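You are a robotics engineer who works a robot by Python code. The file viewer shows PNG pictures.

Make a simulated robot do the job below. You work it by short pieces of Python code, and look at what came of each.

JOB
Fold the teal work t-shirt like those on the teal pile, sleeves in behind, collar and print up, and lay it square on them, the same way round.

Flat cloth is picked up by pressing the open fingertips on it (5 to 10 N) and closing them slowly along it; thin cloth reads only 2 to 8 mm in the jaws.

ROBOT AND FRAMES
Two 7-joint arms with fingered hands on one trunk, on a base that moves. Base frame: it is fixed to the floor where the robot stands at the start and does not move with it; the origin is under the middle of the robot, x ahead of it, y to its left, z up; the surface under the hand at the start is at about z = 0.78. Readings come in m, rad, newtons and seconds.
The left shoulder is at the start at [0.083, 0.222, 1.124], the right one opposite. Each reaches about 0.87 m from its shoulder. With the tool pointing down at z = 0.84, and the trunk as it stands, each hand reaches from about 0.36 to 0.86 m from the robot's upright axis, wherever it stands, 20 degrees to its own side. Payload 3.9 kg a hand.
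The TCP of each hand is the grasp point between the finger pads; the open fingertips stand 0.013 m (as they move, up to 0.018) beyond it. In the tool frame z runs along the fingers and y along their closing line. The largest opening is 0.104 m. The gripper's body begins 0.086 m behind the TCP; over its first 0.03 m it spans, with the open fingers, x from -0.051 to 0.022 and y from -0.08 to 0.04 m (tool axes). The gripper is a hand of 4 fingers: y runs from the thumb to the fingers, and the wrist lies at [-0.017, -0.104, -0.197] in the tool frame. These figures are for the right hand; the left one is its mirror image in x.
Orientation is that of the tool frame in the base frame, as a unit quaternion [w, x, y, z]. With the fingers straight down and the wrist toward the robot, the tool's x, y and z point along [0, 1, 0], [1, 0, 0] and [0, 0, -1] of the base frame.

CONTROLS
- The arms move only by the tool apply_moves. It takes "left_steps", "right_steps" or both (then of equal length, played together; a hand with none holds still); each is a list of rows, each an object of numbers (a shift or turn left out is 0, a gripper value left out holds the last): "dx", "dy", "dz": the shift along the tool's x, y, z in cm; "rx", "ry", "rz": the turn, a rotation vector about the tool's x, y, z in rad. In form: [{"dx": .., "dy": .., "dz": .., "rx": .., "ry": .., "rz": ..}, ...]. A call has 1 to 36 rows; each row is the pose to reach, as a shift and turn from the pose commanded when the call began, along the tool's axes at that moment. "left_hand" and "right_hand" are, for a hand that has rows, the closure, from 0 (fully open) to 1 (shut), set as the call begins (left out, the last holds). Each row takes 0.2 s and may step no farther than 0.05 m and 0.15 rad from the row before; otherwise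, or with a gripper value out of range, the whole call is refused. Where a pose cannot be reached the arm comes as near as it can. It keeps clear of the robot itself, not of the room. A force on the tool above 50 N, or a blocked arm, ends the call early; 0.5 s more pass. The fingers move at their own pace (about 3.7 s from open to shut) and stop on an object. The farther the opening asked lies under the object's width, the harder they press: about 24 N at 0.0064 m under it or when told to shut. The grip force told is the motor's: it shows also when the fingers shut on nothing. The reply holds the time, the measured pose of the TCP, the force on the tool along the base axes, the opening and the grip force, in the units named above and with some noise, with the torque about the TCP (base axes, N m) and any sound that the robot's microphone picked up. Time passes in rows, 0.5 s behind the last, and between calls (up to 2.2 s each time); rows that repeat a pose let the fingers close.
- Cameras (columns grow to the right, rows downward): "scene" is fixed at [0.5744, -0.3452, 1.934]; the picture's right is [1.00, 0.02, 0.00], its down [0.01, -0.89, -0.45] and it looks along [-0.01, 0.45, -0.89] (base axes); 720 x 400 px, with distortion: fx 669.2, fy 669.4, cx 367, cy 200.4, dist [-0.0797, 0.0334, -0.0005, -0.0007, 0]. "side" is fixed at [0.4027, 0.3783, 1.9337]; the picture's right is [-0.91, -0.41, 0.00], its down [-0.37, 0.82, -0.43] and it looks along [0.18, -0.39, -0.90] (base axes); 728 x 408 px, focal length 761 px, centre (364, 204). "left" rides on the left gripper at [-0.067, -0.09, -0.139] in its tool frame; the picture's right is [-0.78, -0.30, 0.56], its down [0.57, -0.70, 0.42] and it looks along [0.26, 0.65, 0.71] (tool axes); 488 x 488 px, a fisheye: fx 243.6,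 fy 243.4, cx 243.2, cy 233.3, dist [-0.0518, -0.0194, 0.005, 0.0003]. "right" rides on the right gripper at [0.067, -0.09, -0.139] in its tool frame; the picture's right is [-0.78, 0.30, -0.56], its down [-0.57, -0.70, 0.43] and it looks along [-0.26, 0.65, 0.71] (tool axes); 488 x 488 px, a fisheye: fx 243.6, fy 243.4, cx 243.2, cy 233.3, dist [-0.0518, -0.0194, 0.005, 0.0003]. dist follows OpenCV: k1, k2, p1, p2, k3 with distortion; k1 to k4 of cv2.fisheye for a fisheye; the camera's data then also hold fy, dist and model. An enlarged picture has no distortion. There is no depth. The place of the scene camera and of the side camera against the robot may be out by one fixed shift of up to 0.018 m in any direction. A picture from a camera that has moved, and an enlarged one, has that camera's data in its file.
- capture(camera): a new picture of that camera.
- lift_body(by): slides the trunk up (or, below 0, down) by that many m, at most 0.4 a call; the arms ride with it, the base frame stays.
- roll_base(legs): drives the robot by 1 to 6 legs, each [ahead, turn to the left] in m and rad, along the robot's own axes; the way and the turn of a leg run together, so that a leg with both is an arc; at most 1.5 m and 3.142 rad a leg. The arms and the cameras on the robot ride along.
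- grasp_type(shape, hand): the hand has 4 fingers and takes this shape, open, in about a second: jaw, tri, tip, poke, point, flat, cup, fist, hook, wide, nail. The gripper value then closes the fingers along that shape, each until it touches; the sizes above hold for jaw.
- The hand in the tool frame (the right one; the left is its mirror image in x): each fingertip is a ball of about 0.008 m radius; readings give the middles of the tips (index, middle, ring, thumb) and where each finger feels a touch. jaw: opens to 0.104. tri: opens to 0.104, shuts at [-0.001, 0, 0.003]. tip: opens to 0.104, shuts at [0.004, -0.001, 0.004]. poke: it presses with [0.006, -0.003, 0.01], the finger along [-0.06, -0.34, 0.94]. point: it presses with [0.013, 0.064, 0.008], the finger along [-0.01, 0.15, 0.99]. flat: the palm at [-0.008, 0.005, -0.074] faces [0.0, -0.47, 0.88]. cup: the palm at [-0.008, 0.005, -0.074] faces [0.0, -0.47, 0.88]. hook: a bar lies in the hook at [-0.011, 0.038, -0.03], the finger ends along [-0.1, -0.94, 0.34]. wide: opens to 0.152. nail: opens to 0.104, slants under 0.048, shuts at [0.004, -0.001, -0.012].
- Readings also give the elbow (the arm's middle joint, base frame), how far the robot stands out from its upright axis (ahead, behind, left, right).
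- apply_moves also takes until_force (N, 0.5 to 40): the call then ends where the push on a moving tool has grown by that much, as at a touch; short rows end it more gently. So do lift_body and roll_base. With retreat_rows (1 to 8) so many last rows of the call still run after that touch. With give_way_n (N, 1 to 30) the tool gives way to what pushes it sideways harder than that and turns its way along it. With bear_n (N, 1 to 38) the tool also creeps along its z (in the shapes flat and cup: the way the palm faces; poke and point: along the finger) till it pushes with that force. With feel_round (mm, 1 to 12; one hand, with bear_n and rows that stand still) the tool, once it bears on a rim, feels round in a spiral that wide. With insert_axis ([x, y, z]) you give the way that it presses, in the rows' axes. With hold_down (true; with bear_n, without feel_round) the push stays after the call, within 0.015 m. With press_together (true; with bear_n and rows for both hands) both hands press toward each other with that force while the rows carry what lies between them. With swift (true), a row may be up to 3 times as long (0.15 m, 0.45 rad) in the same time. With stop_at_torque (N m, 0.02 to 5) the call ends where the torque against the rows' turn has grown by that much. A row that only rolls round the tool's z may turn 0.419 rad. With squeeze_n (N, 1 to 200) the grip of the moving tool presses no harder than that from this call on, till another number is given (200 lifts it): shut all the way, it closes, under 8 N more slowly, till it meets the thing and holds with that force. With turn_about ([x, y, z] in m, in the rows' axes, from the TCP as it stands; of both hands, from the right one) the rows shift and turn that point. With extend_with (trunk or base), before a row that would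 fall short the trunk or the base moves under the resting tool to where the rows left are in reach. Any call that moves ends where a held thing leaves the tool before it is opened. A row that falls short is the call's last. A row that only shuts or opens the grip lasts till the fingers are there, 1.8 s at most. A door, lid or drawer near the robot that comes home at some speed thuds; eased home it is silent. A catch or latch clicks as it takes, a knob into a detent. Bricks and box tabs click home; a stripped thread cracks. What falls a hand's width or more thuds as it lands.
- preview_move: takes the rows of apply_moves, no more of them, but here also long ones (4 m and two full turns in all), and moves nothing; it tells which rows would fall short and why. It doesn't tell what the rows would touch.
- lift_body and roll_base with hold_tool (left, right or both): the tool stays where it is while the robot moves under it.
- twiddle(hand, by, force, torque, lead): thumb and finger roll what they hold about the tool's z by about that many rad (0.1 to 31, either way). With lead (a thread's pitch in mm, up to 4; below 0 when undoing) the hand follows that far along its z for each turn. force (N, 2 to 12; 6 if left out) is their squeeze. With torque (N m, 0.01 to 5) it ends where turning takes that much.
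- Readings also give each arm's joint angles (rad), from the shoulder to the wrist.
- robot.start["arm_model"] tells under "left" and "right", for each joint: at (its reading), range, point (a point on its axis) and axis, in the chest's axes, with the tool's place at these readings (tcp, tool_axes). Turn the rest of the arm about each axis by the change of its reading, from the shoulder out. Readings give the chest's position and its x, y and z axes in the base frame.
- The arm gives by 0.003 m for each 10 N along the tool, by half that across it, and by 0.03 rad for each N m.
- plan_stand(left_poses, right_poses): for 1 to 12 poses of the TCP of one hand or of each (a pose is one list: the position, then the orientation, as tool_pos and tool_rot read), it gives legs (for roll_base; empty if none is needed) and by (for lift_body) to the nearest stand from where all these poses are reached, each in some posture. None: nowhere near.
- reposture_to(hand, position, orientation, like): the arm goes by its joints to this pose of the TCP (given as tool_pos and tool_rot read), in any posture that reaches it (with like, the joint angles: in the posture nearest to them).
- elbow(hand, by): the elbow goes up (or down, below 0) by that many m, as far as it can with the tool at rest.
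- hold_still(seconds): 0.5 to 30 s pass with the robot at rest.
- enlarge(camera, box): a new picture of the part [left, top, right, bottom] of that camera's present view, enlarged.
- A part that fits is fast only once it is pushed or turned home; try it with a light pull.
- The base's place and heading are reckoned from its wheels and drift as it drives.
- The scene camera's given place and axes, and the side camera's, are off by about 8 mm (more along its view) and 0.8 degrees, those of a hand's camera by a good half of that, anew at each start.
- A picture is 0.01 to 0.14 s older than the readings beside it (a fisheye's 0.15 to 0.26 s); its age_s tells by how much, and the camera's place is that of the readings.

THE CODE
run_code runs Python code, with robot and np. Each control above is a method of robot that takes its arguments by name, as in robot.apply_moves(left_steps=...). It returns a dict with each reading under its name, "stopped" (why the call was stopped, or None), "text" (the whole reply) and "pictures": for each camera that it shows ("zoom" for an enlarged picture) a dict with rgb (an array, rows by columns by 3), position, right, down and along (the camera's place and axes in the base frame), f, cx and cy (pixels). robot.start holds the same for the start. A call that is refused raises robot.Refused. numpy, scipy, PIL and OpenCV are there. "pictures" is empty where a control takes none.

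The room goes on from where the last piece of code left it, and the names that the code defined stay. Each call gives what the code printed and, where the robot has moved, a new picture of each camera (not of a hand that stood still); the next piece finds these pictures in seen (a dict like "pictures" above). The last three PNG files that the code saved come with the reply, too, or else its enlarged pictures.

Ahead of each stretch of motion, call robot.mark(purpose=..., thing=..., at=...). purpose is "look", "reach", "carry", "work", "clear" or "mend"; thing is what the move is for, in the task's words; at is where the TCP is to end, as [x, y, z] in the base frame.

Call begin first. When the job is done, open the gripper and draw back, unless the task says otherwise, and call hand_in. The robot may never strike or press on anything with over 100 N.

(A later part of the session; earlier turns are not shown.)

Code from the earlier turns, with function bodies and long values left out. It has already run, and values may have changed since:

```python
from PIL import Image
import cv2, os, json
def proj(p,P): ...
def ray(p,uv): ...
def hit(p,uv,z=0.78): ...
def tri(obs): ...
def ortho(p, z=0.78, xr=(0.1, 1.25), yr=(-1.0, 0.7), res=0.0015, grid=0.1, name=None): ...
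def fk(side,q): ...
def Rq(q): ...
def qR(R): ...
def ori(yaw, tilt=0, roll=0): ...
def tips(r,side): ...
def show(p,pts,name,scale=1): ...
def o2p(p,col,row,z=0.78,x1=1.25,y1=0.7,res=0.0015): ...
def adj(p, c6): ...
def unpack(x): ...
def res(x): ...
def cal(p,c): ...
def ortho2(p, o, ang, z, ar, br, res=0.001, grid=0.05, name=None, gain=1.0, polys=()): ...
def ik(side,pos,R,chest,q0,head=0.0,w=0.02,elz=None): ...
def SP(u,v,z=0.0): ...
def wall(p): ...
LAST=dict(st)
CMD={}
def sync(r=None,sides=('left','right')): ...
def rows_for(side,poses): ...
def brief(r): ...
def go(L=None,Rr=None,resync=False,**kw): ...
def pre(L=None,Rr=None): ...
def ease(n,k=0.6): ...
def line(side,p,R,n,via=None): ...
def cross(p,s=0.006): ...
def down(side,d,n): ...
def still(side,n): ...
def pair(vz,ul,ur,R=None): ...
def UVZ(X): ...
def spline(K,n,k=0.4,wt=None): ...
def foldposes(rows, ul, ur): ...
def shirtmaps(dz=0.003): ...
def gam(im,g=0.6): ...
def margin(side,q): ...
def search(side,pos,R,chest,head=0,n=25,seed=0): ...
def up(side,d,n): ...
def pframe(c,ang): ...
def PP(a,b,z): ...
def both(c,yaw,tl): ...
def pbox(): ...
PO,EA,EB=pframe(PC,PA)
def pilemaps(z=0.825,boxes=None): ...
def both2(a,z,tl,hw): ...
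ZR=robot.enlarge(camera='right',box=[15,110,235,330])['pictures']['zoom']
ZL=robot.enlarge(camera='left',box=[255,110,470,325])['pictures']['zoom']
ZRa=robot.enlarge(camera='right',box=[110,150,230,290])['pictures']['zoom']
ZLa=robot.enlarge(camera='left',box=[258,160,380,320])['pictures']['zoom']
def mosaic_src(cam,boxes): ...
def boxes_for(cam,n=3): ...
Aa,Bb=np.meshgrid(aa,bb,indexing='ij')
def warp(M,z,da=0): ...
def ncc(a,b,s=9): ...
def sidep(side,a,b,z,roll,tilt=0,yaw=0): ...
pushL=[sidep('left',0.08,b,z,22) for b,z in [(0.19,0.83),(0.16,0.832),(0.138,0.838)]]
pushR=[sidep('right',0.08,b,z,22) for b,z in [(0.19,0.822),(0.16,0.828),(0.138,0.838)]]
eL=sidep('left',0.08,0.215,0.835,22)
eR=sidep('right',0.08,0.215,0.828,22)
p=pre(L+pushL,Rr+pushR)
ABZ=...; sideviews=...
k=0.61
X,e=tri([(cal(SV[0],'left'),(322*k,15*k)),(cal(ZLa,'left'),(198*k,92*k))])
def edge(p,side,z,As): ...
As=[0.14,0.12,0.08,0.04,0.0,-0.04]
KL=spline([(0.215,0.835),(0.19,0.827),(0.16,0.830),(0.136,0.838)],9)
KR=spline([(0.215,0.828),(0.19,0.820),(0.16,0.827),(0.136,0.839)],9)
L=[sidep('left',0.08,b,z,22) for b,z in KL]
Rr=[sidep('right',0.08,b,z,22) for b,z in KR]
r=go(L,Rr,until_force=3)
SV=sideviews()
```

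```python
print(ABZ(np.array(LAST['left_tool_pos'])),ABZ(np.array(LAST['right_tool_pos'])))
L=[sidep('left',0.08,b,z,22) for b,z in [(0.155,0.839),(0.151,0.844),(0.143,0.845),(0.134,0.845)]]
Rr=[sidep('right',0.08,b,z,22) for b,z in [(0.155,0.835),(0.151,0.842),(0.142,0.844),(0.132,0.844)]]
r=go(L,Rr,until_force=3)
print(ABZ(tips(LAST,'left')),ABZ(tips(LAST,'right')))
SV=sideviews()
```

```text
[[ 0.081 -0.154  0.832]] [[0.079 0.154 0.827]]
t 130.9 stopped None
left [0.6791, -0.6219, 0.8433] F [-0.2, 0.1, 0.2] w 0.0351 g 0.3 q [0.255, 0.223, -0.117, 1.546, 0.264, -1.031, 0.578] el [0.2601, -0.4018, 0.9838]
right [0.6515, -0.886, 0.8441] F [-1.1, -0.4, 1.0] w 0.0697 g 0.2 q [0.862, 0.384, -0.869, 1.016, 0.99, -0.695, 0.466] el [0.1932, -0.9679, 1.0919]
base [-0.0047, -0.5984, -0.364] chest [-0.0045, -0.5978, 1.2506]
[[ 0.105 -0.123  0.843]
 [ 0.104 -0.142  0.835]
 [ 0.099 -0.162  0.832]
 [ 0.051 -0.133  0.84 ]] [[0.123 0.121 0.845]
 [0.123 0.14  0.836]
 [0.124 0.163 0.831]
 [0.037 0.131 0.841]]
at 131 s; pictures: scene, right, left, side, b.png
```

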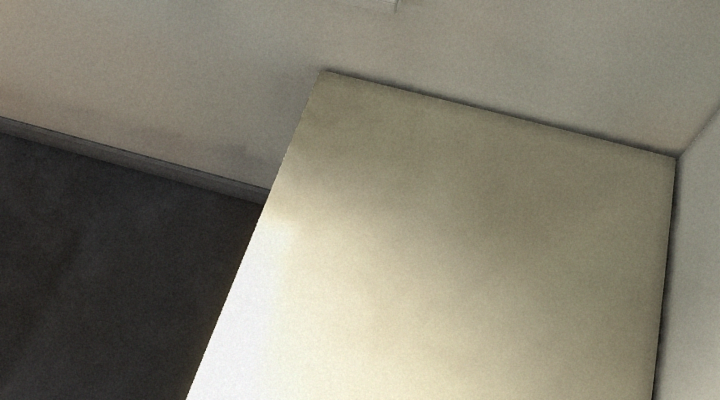

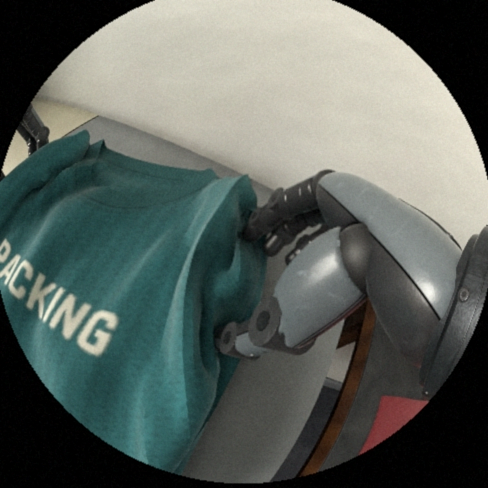

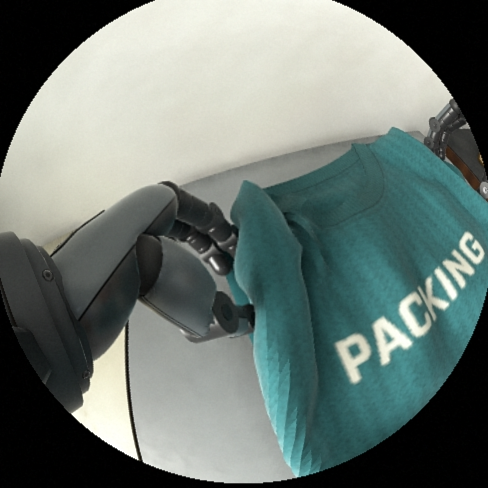

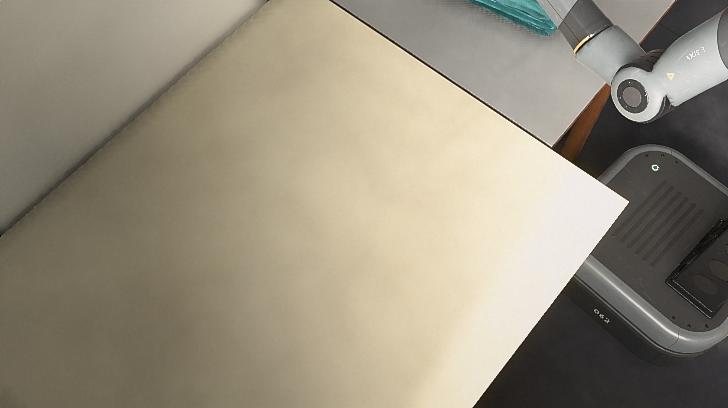

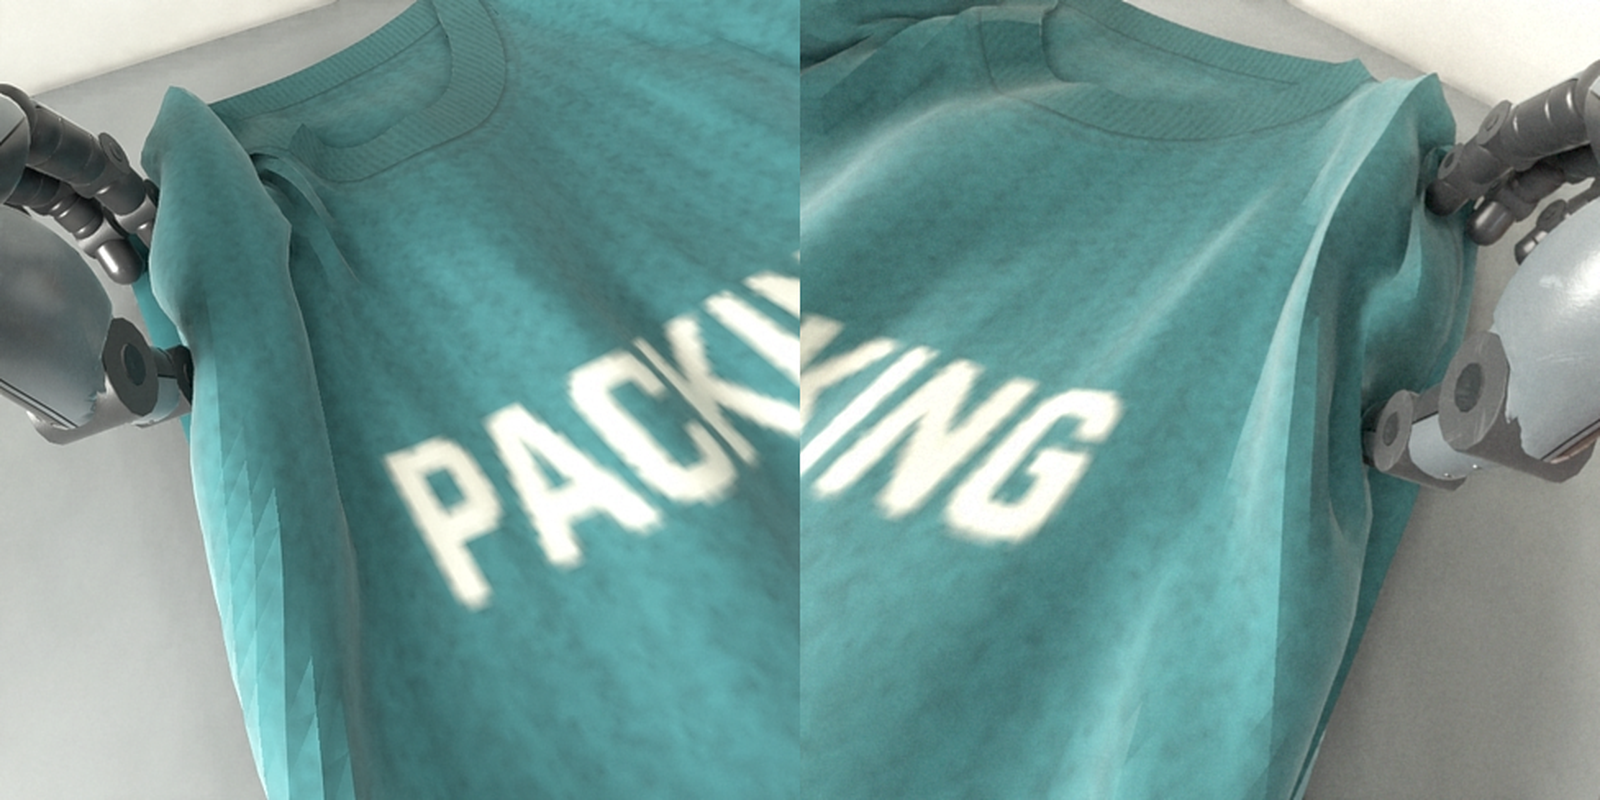

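```python
K=[(0.138,0.844),(0.146,0.844),(0.156,0.842),(0.168,0.84),(0.182,0.84),(0.198,0.843),(0.21,0.852),(0.215,0.865)]
L=[sidep('left',0.08,b,z,22) for b,z in K]; Rr=[sidep('right',0.08,b,z,22) for b,z in K]
robot.mark(purpose='clear',thing='folded teal work t-shirt, shoulders',at=Rr[-1][0].tolist())
r=go(L,Rr,left_hand=0.3,right_hand=0.3)
SV=sideviews()
for z in (0.82,0.835):
    print(z,'R',edge(cal(SV[1],'right'),'right',z,As),'L',edge(cal(SV[0],'left'),'left',z,As))
pilemaps(0.83)
```

```text
t 133.0 stopped None
left [0.6876, -0.541, 0.8635] F [0.2, -0.2, -0.2] w 0.0749 g 0.0 q [0.192, 0.349, -0.002, 1.637, 0.442, -1.091, 0.464] el [0.258, -0.3579, 0.9899]
right [0.6416, -0.9685, 0.8653] F [-1.4, 0.1, 0.4] w 0.0731 g 0.1 q [0.881, 0.492, -0.78, 0.977, 1.183, -0.757, 0.237] el [0.1849, -0.9971, 1.109]
base [-0.0047, -0.5984, -0.364] chest [-0.0046, -0.5978, 1.2506]
0.82 R [0.163, 0.161, 0.16, 0.151, 0.148, 0.147] L [0.149, 0.15, 0.157, 0.152, 0.153, 0.148]
0.835 R [0.156, 0.165, 0.163, 0.156, 0.153, 0.151] L [0.151, 0.153, 0.16, 0.217, 0.156, 0.151]
at 133 s; pictures: scene, right, left, side, b.png, a.png
```

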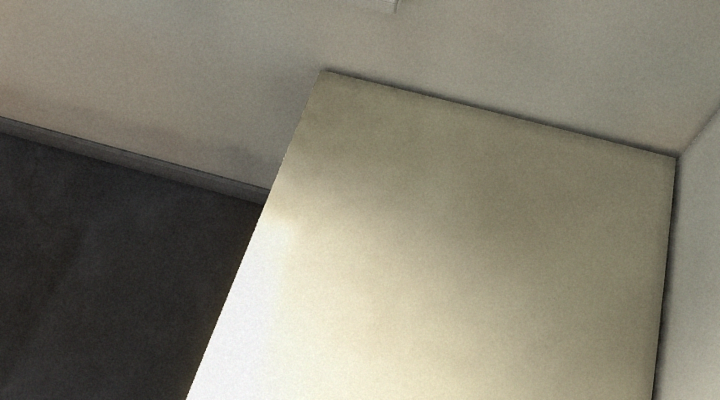

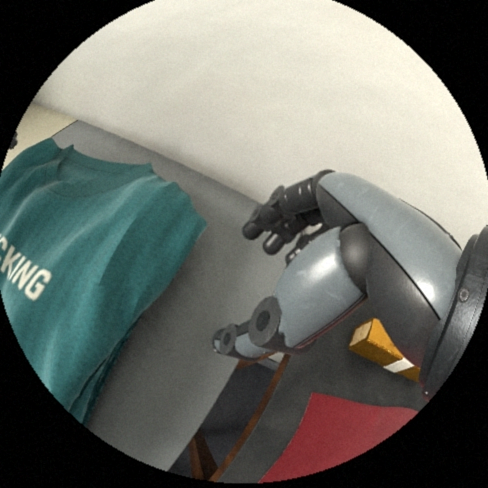

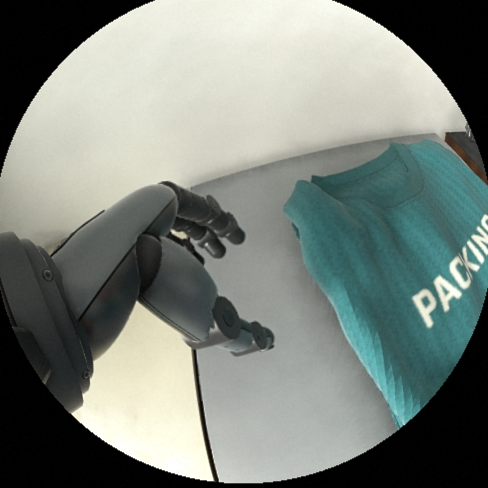

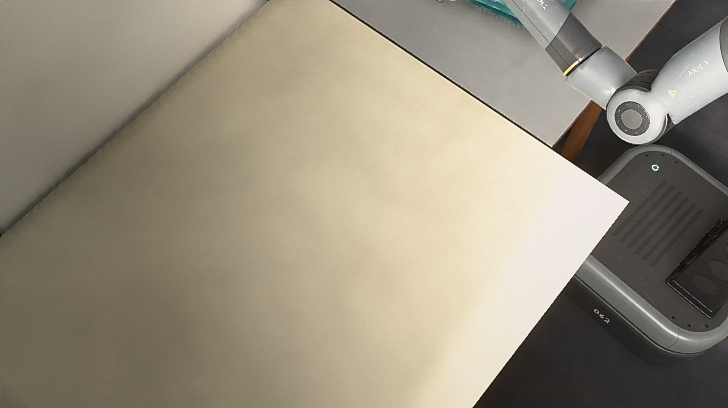

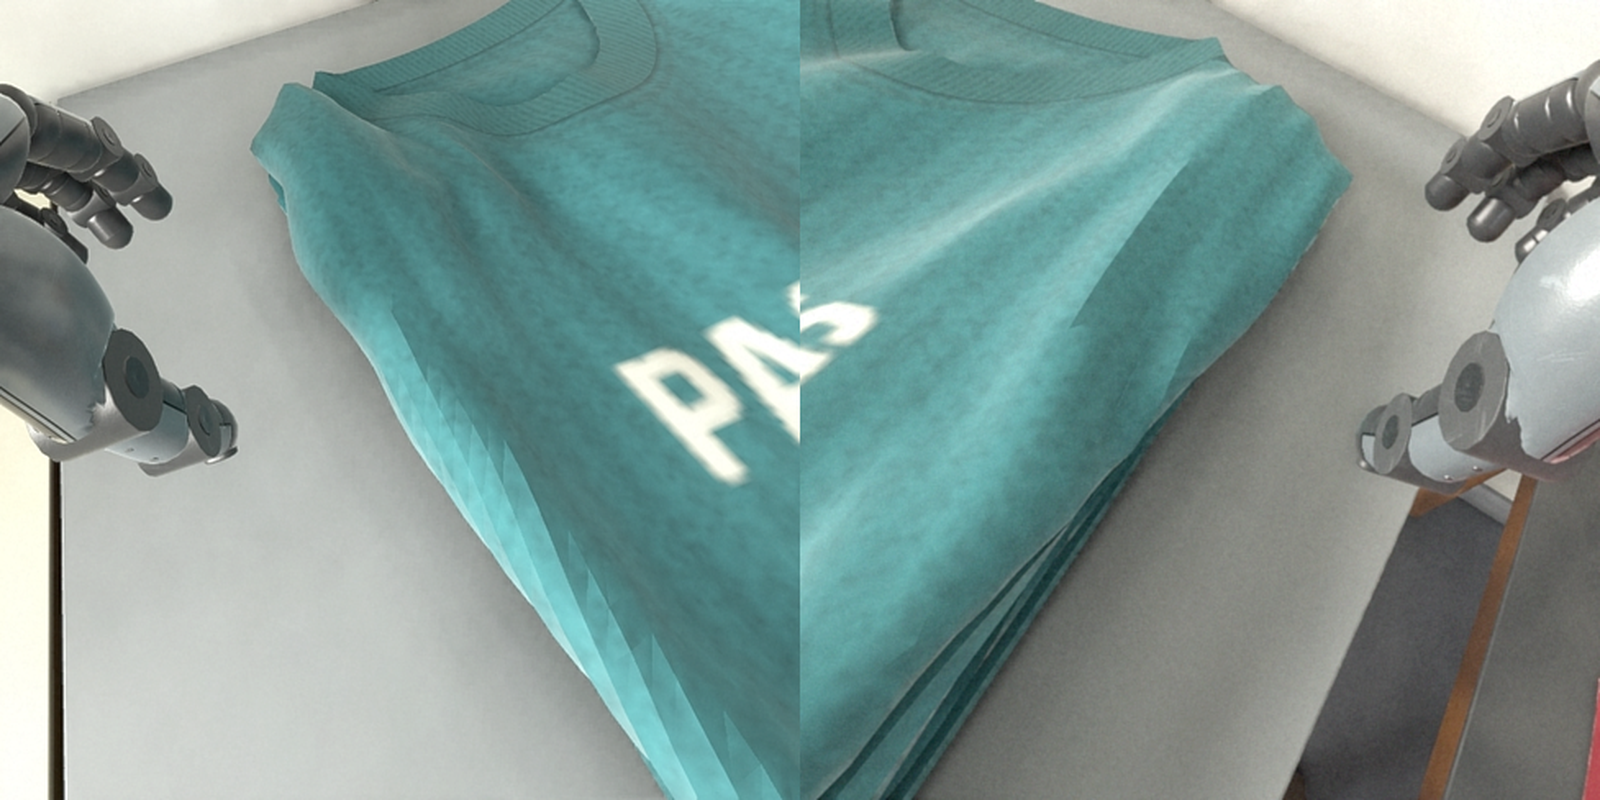

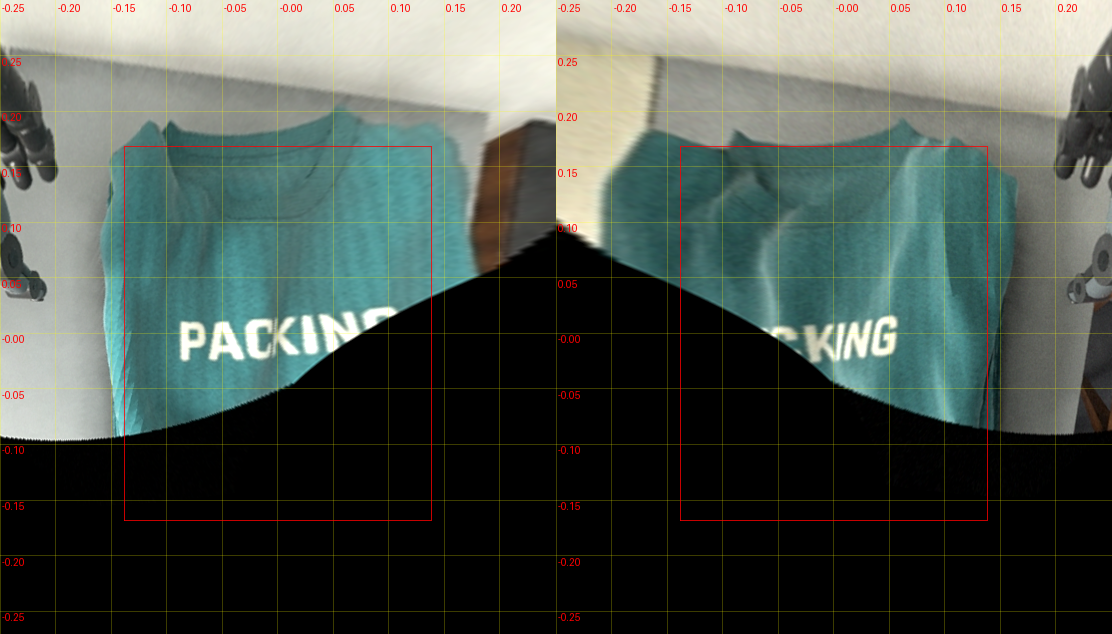

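```python
eL=sidep('left',-0.12,0.19,1.07,0); eR=sidep('right',-0.12,0.19,1.07,0)
L=line('left',*eL,13,via=PP(0.06,-0.22,1.03)); Rr=line('right',*eR,13,via=PP(0.06,0.22,1.03))
p=pre(L,Rr)
if 'every row' in p['text']:
    robot.mark(purpose='clear',thing='folded teal work t-shirt on the teal pile',at=Rr[-1][0].tolist())
    r=go(L,Rr,left_hand=0,right_hand=0)
    pilemaps(0.835)
    zs=robot.enlarge(camera='side',box=[450,0,600,84])['pictures']['zoom']; Image.fromarray(zs['rgb']).save('b.png')
```

```text
left hand would fall short: row 13 (row 13: joint 4, 6 at its end (1 is at the shoulder); short by 0.012 m and 0.017 rad; another posture of the arm reaches the last pose; with extend_with the robot looks for a place from which the rows are in reach)
left fingertips at the last pose, as now bent (base frame): [[0.53, -0.562, 1.065], [0.533, -0.54, 1.065], [0.535, -0.518, 1.07], [0.442, -0.541, 1.067]]
right fingertips at the last pose, as now bent (base frame): [[0.49, -0.915, 1.066], [0.488, -0.937, 1.066], [0.485, -0.959, 1.07], [0.4, -0.916, 1.066]]
at 133 s; pictures: scene, side
```

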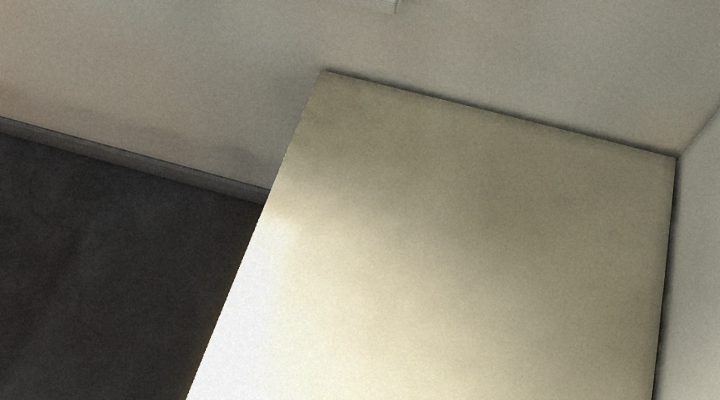

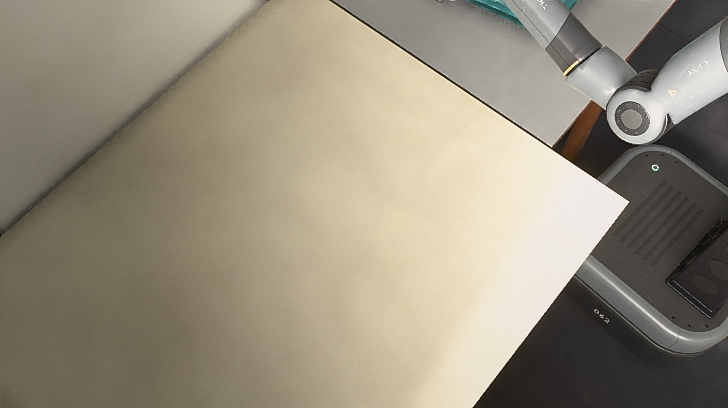

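```python
K=spline([(0.215,0.865,22,0.08),(0.207,0.835,17,0.092),(0.188,0.814,14,0.098),(0.168,0.818,14,0.098),(0.155,0.832,14,0.098),(0.143,0.841,14,0.098),(0.126,0.842,14,0.098)],16,k=0.2)
Rr=[sidep('right',a,b,z,ro) for b,z,ro,a in K]
p=pre(None,Rr)
if 'every row' in p['text']:
    robot.mark(purpose='mend',thing='folded teal work t-shirt, tuck in the right shoulder',at=Rr[-1][0].tolist())
    r=go(None,Rr[:5],right_hand=0.5)
    r=go(None,Rr[5:],until_force=3)
    print(ABZ(tips(LAST,'right')))
    SV=sideviews()
```

```text
every row is in reach
right fingertips at the last pose, as now bent (base frame): [[0.715, -0.875, 0.841], [0.712, -0.896, 0.836], [0.71, -0.918, 0.834], [0.625, -0.876, 0.839]]
t 134.4 stopped None
left [0.6881, -0.5413, 0.8633] F [-0.2, 0.0, -0.1] w 0.0749 g 0.1 q [0.194, 0.349, -0.003, 1.635, 0.443, -1.091, 0.464] el [0.259, -0.3589, 0.9901]
right [0.6575, -0.9576, 0.8284] F [-0.8, -0.3, 0.6] w 0.0512 g 0.0 q [0.944, 0.358, -0.852, 0.766, 1.105, -0.674, 0.215] el [0.2108, -0.961, 1.11]
base [-0.0047, -0.5984, -0.364] chest [-0.0043, -0.5977, 1.2505]
t 138.7 stopped None
left [0.6881, -0.5414, 0.8634] F [0.1, 0.0, 0.2] w 0.0749 g 0.1 q [0.195, 0.349, -0.003, 1.635, 0.443, -1.091, 0.464] el [0.259, -0.3589, 0.9901]
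right [0.6698, -0.8818, 0.8418] F [-0.7, -0.6, 0.6] w 0.0512 g 0.0 q [0.937, 0.307, -0.939, 0.902, 0.86, -0.702, 0.529] el [0.214, -0.947, 1.102]
base [-0.0047, -0.5984, -0.364] chest [-0.0045, -0.5978, 1.2502]
[[0.13  0.115 0.841]
 [0.132 0.136 0.836]
 [0.132 0.157 0.834]
 [0.063 0.125 0.84 ]]
at 139 s; pictures: scene, right, side, b.png
```

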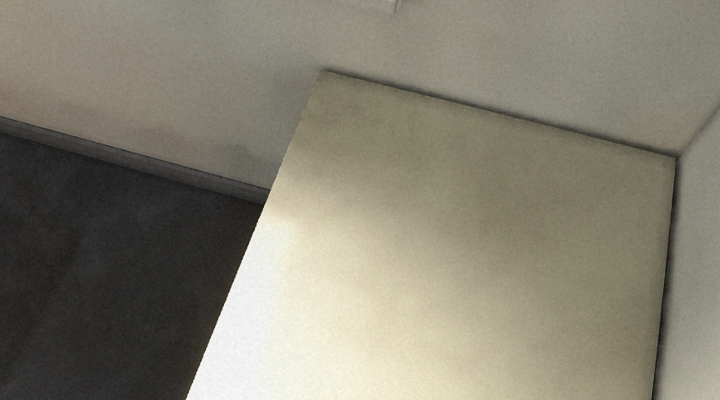

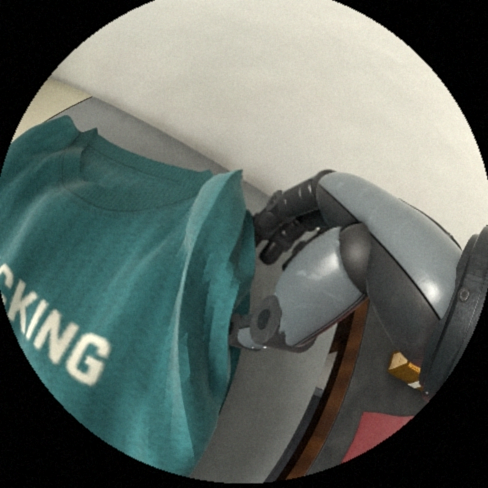

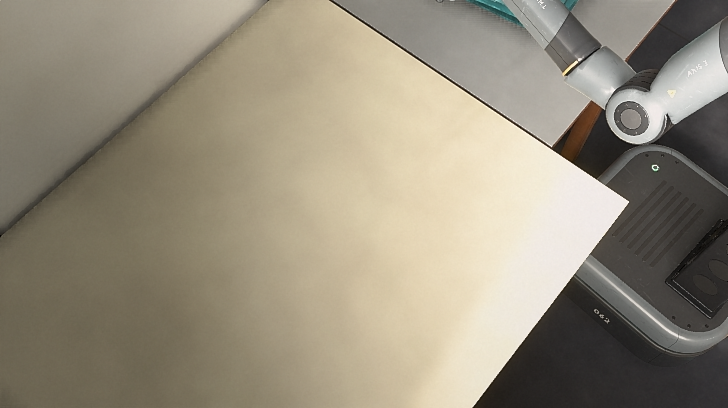

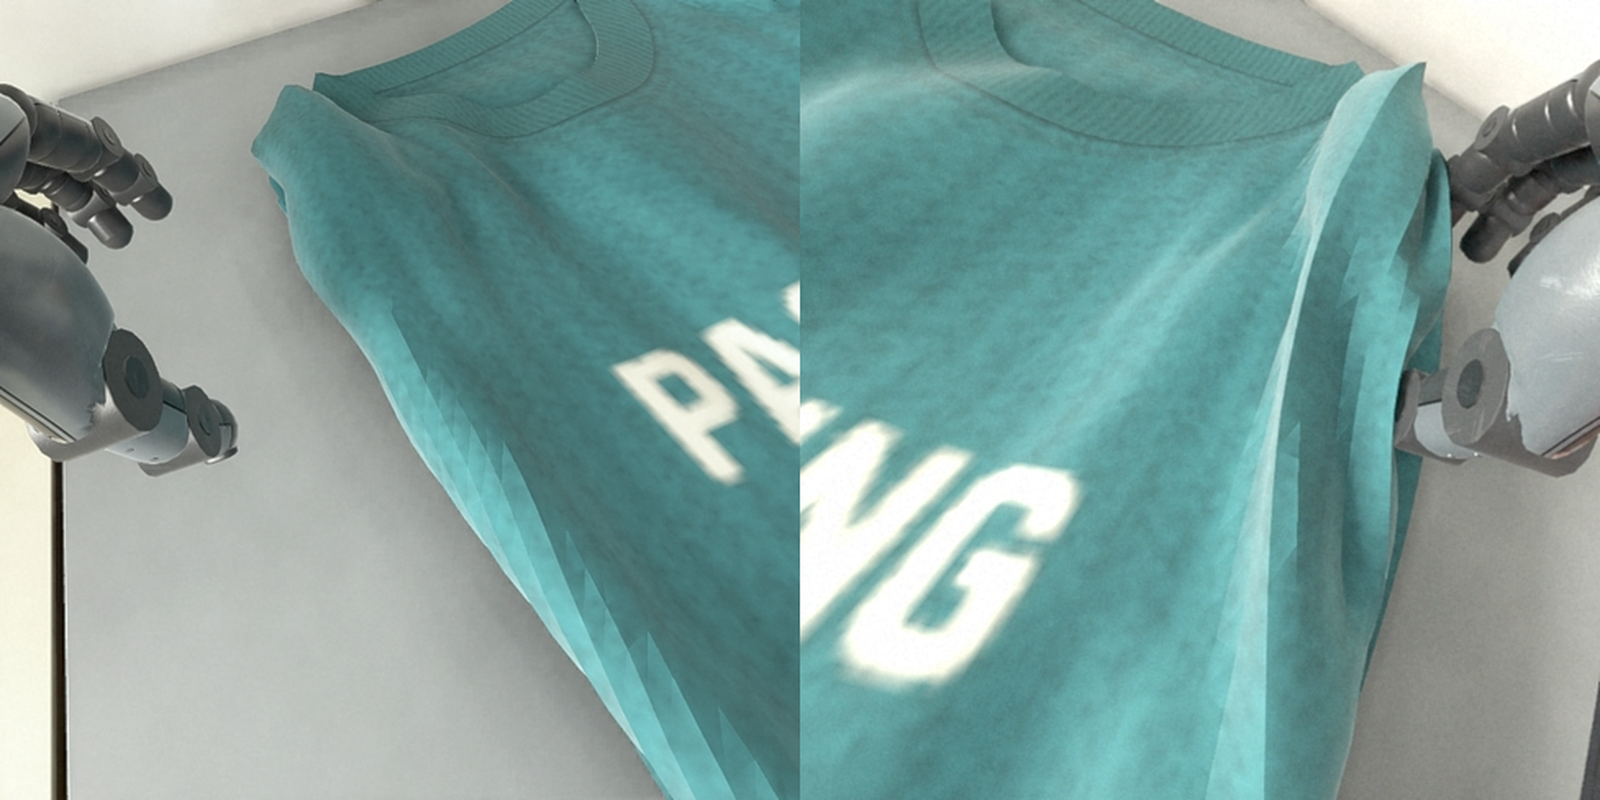

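```python
K=[(0.13,0.842),(0.139,0.842),(0.15,0.842),(0.164,0.842),(0.181,0.844),(0.198,0.852),(0.21,0.868)]
R1=[sidep('right',0.098,b,z,14) for b,z in K]
keep=CMD['right']; CMD['right']=R1[-1]
eL=sidep('left',-0.08,0.19,1.04,0); eR=sidep('right',-0.08,0.19,1.04,0)
R2=line('right',*eR,12,via=PP(0.07,0.23,1.0)); CMD['right']=keep
L2=line('left',*eL,12,via=PP(0.06,-0.22,1.0))
p=pre(still('left',7)+L2,R1+R2)
if 'every row' in p['text']:
    robot.mark(purpose='clear',thing='folded teal work t-shirt on the teal pile',at=R2[-1][0].tolist())
    r=go(None,R1)
    r=go(L2,R2,left_hand=0,right_hand=0)
    pilemaps(0.835)
    zs=robot.enlarge(camera='side',box=[450,0,600,84])['pictures']['zoom']; Image.fromarray(zs['rgb']).save('b.png')
```

```text
every row is in reach
left fingertips at the last pose, as now bent (base frame): [[0.57, -0.566, 1.035], [0.572, -0.544, 1.035], [0.575, -0.522, 1.039], [0.482, -0.545, 1.037]]
right fingertips at the last pose, as now bent (base frame): [[0.519, -0.919, 1.036], [0.518, -0.94, 1.036], [0.515, -0.961, 1.04], [0.45, -0.922, 1.036]]
t 140.5 stopped None
left [0.6879, -0.5415, 0.8635] F [0.1, 0.0, 0.0] w 0.0749 g 0.0 q [0.195, 0.349, -0.003, 1.635, 0.443, -1.091, 0.464] el [0.259, -0.3589, 0.9901]
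right [0.6602, -0.9654, 0.8682] F [-0.9, 0.0, 0.2] w 0.0512 g 0.0 q [0.948, 0.438, -0.853, 0.915, 1.035, -0.752, 0.321] el [0.204, -0.982, 1.117]
base [-0.0047, -0.5984, -0.364] chest [-0.0047, -0.5979, 1.2502]
t 143.3 stopped None
left [0.5274, -0.5502, 1.0394] F [-0.1, -0.2, -0.2] w 0.1032 g 0.1 q [0.171, 0.433, -0.243, 2.391, 0.101, -1.904, 0.698] el [0.2571, -0.34, 0.994]
right [0.4847, -0.9265, 1.0397] F [-0.3, 0.2, 0.2] w 0.0962 g 0.0 q [0.726, 0.993, -0.747, 2.133, 0.764, -1.33, 0.862] el [0.0781, -1.0921, 1.1509]
base [-0.0047, -0.5984, -0.364] chest [-0.0052, -0.5978, 1.2502]
at 144 s; pictures: scene, right, left, side, a.png, b.png
```

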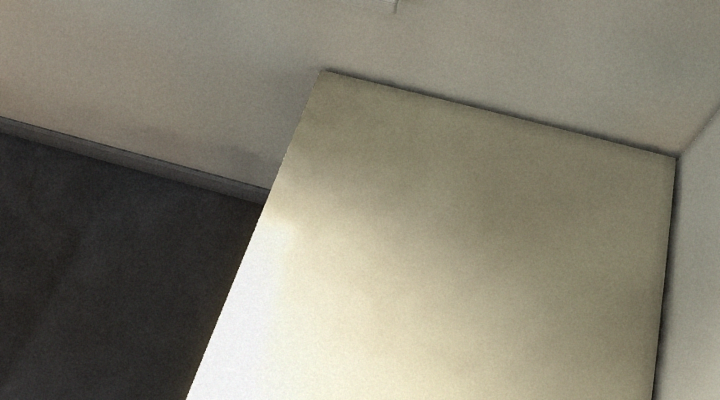

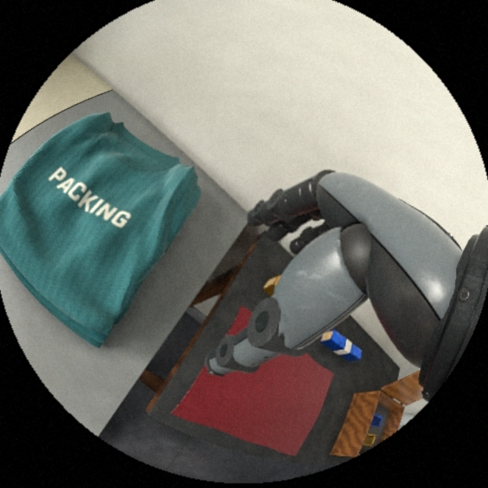

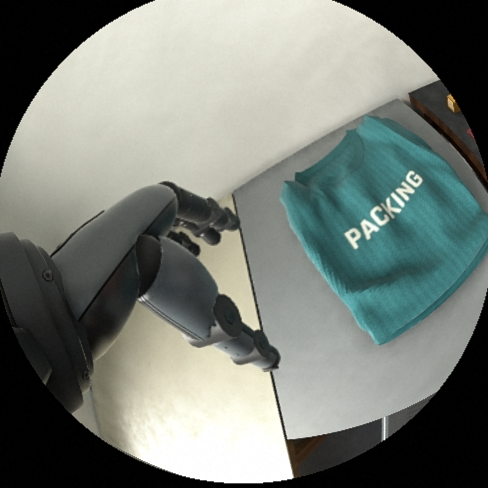

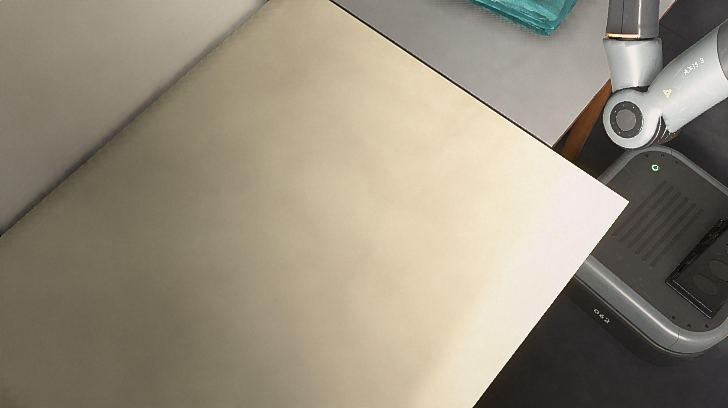

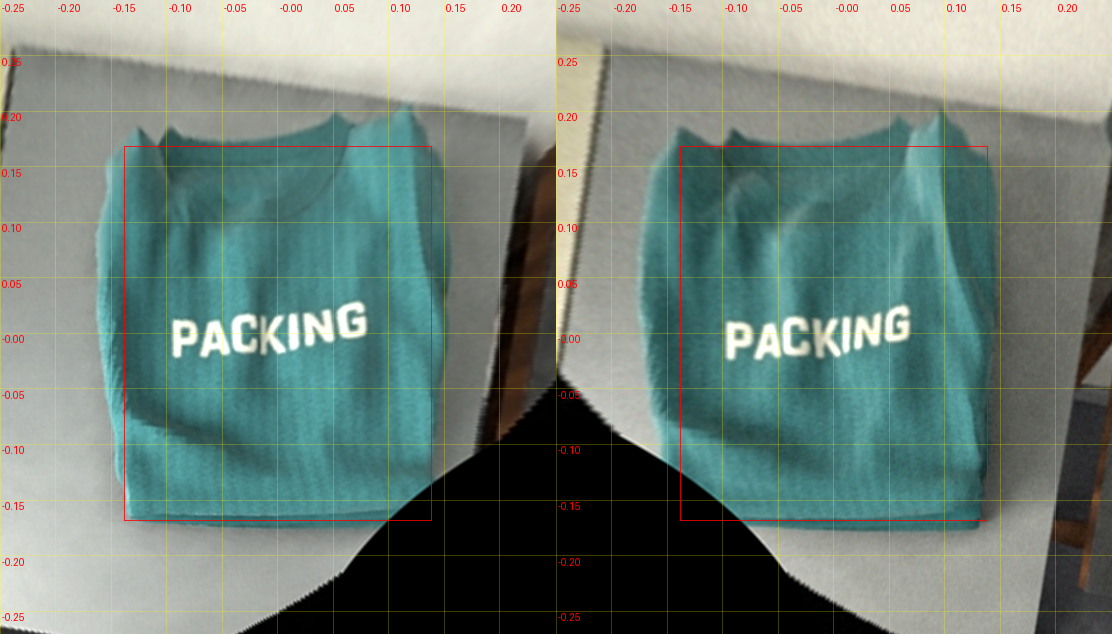

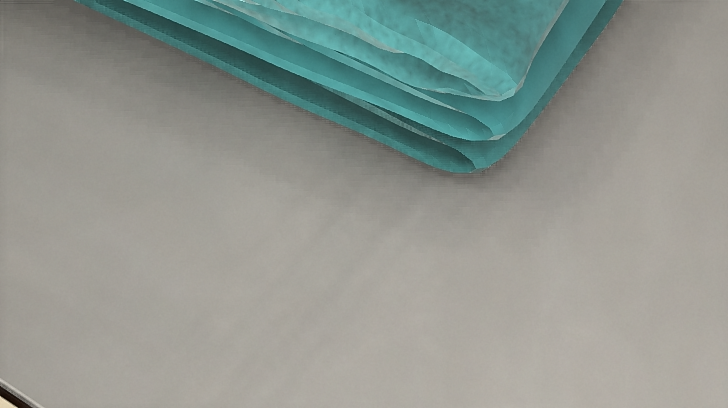

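```python
a0=robot.enlarge(camera='left',box=[275,105,425,255])['pictures']['zoom']; s0=robot.enlarge(camera='side',box=[450,0,600,84])['pictures']['zoom']
r=robot.hold_still(seconds=4); LAST.update(r); brief(r)
a1=robot.enlarge(camera='left',box=[275,105,425,255])['pictures']['zoom']; s1=robot.enlarge(camera='side',box=[450,0,600,84])['pictures']['zoom']
b1=robot.enlarge(camera='right',box=[60,100,210,250])['pictures']['zoom']
for x,y in ((a0,a1),(s0,s1)):
    f=cv2.calcOpticalFlowFarneback(x['rgb'][...,1],y['rgb'][...,1],None,0.5,3,25,3,7,1.5,0); m=(x['rgb'][...,1].astype(int)-x['rgb'][...,0])>25
    print('flow px',np.round(np.percentile(np.hypot(f[...,0],f[...,1])[m],[50,95]),2))
Image.fromarray(np.hstack([a1['rgb'],gam(b1['rgb'],0.85)])).resize((1600,800),Image.LANCZOS).save('a.png')
ML=mosaic_src('left',boxes_for('left')); MR=mosaic_src('right',boxes_for('right'))
def warpc(M,z):
    X=PO+Aa[...,None]*EA+Bb[...,None]*EB+[0,0,z]; out=np.zeros(Aa.shape+(3,),np.uint8); best=np.zeros(Aa.shape)
    for p in M:
        uv=proj(p,X).astype(np.float32); im=cv2.remap(p['rgb'],uv[...,0],uv[...,1],cv2.INTER_LINEAR)
        m=np.minimum(uv,487-uv).min(-1); w=np.where(m>2,p['f']+np.minimum(m,30)*20,0); s=w>best; out[s]=im[s]; best[s]=w[s]
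    return out
Image.fromarray(np.hstack([warpc(ML,0.838),warpc(MR,0.838)])).save('b.png')
```

```text
t 150.3 stopped None
left [0.5279, -0.5502, 1.0391] F [0.0, -0.2, 0.3] w 0.1032 g 0.1 q [0.173, 0.433, -0.241, 2.389, 0.103, -1.906, 0.698] el [0.258, -0.3401, 0.9939]
right [0.4852, -0.9263, 1.0395] F [-0.5, 0.5, 0.0] w 0.0962 g 0.0 q [0.726, 0.993, -0.747, 2.129, 0.768, -1.33, 0.86] el [0.0781, -1.0921, 1.1509]
base [-0.0047, -0.5984, -0.364] chest [-0.0049, -0.5978, 1.2502]
flow px [0.06 0.15]
flow px [0.05 0.15]
at 154 s; pictures: scene, side, a.png, b.png
```

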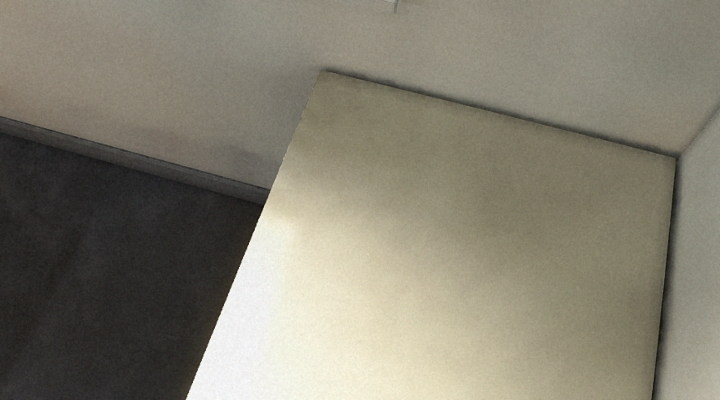

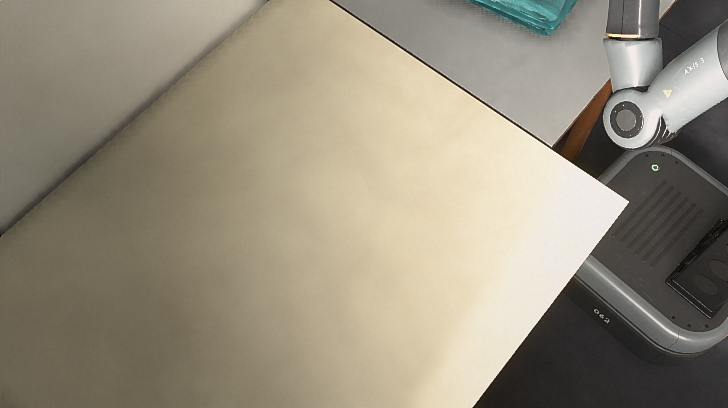

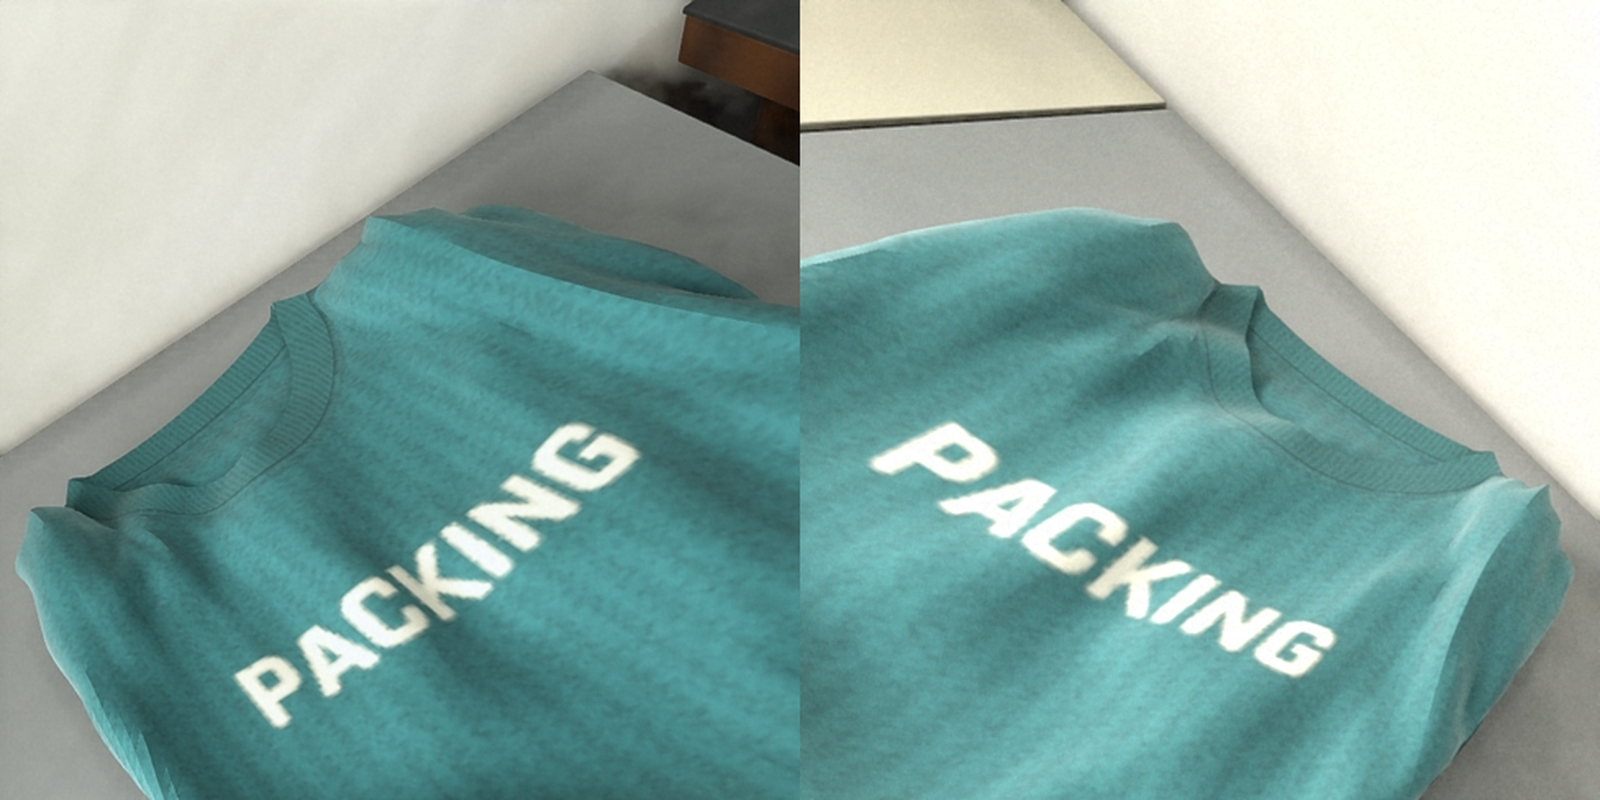

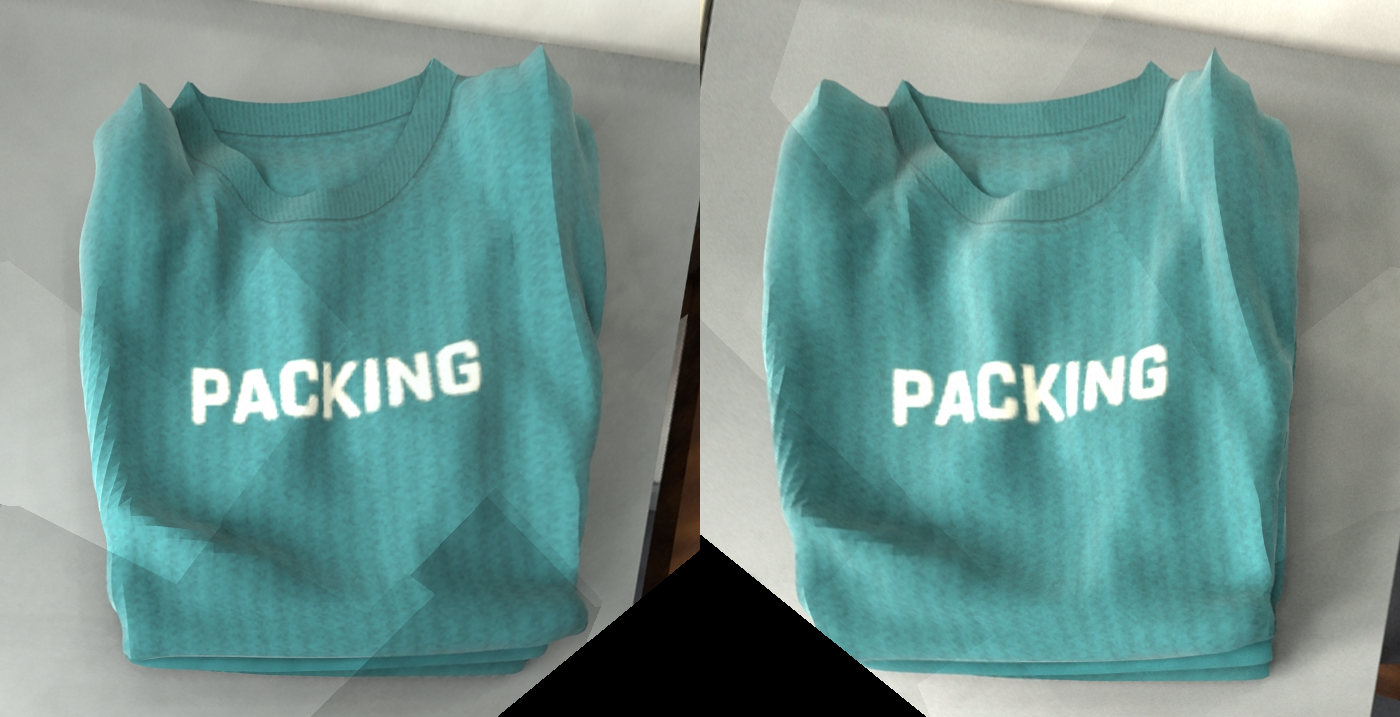

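Request:
hand_in()

```text
Handed in.
```

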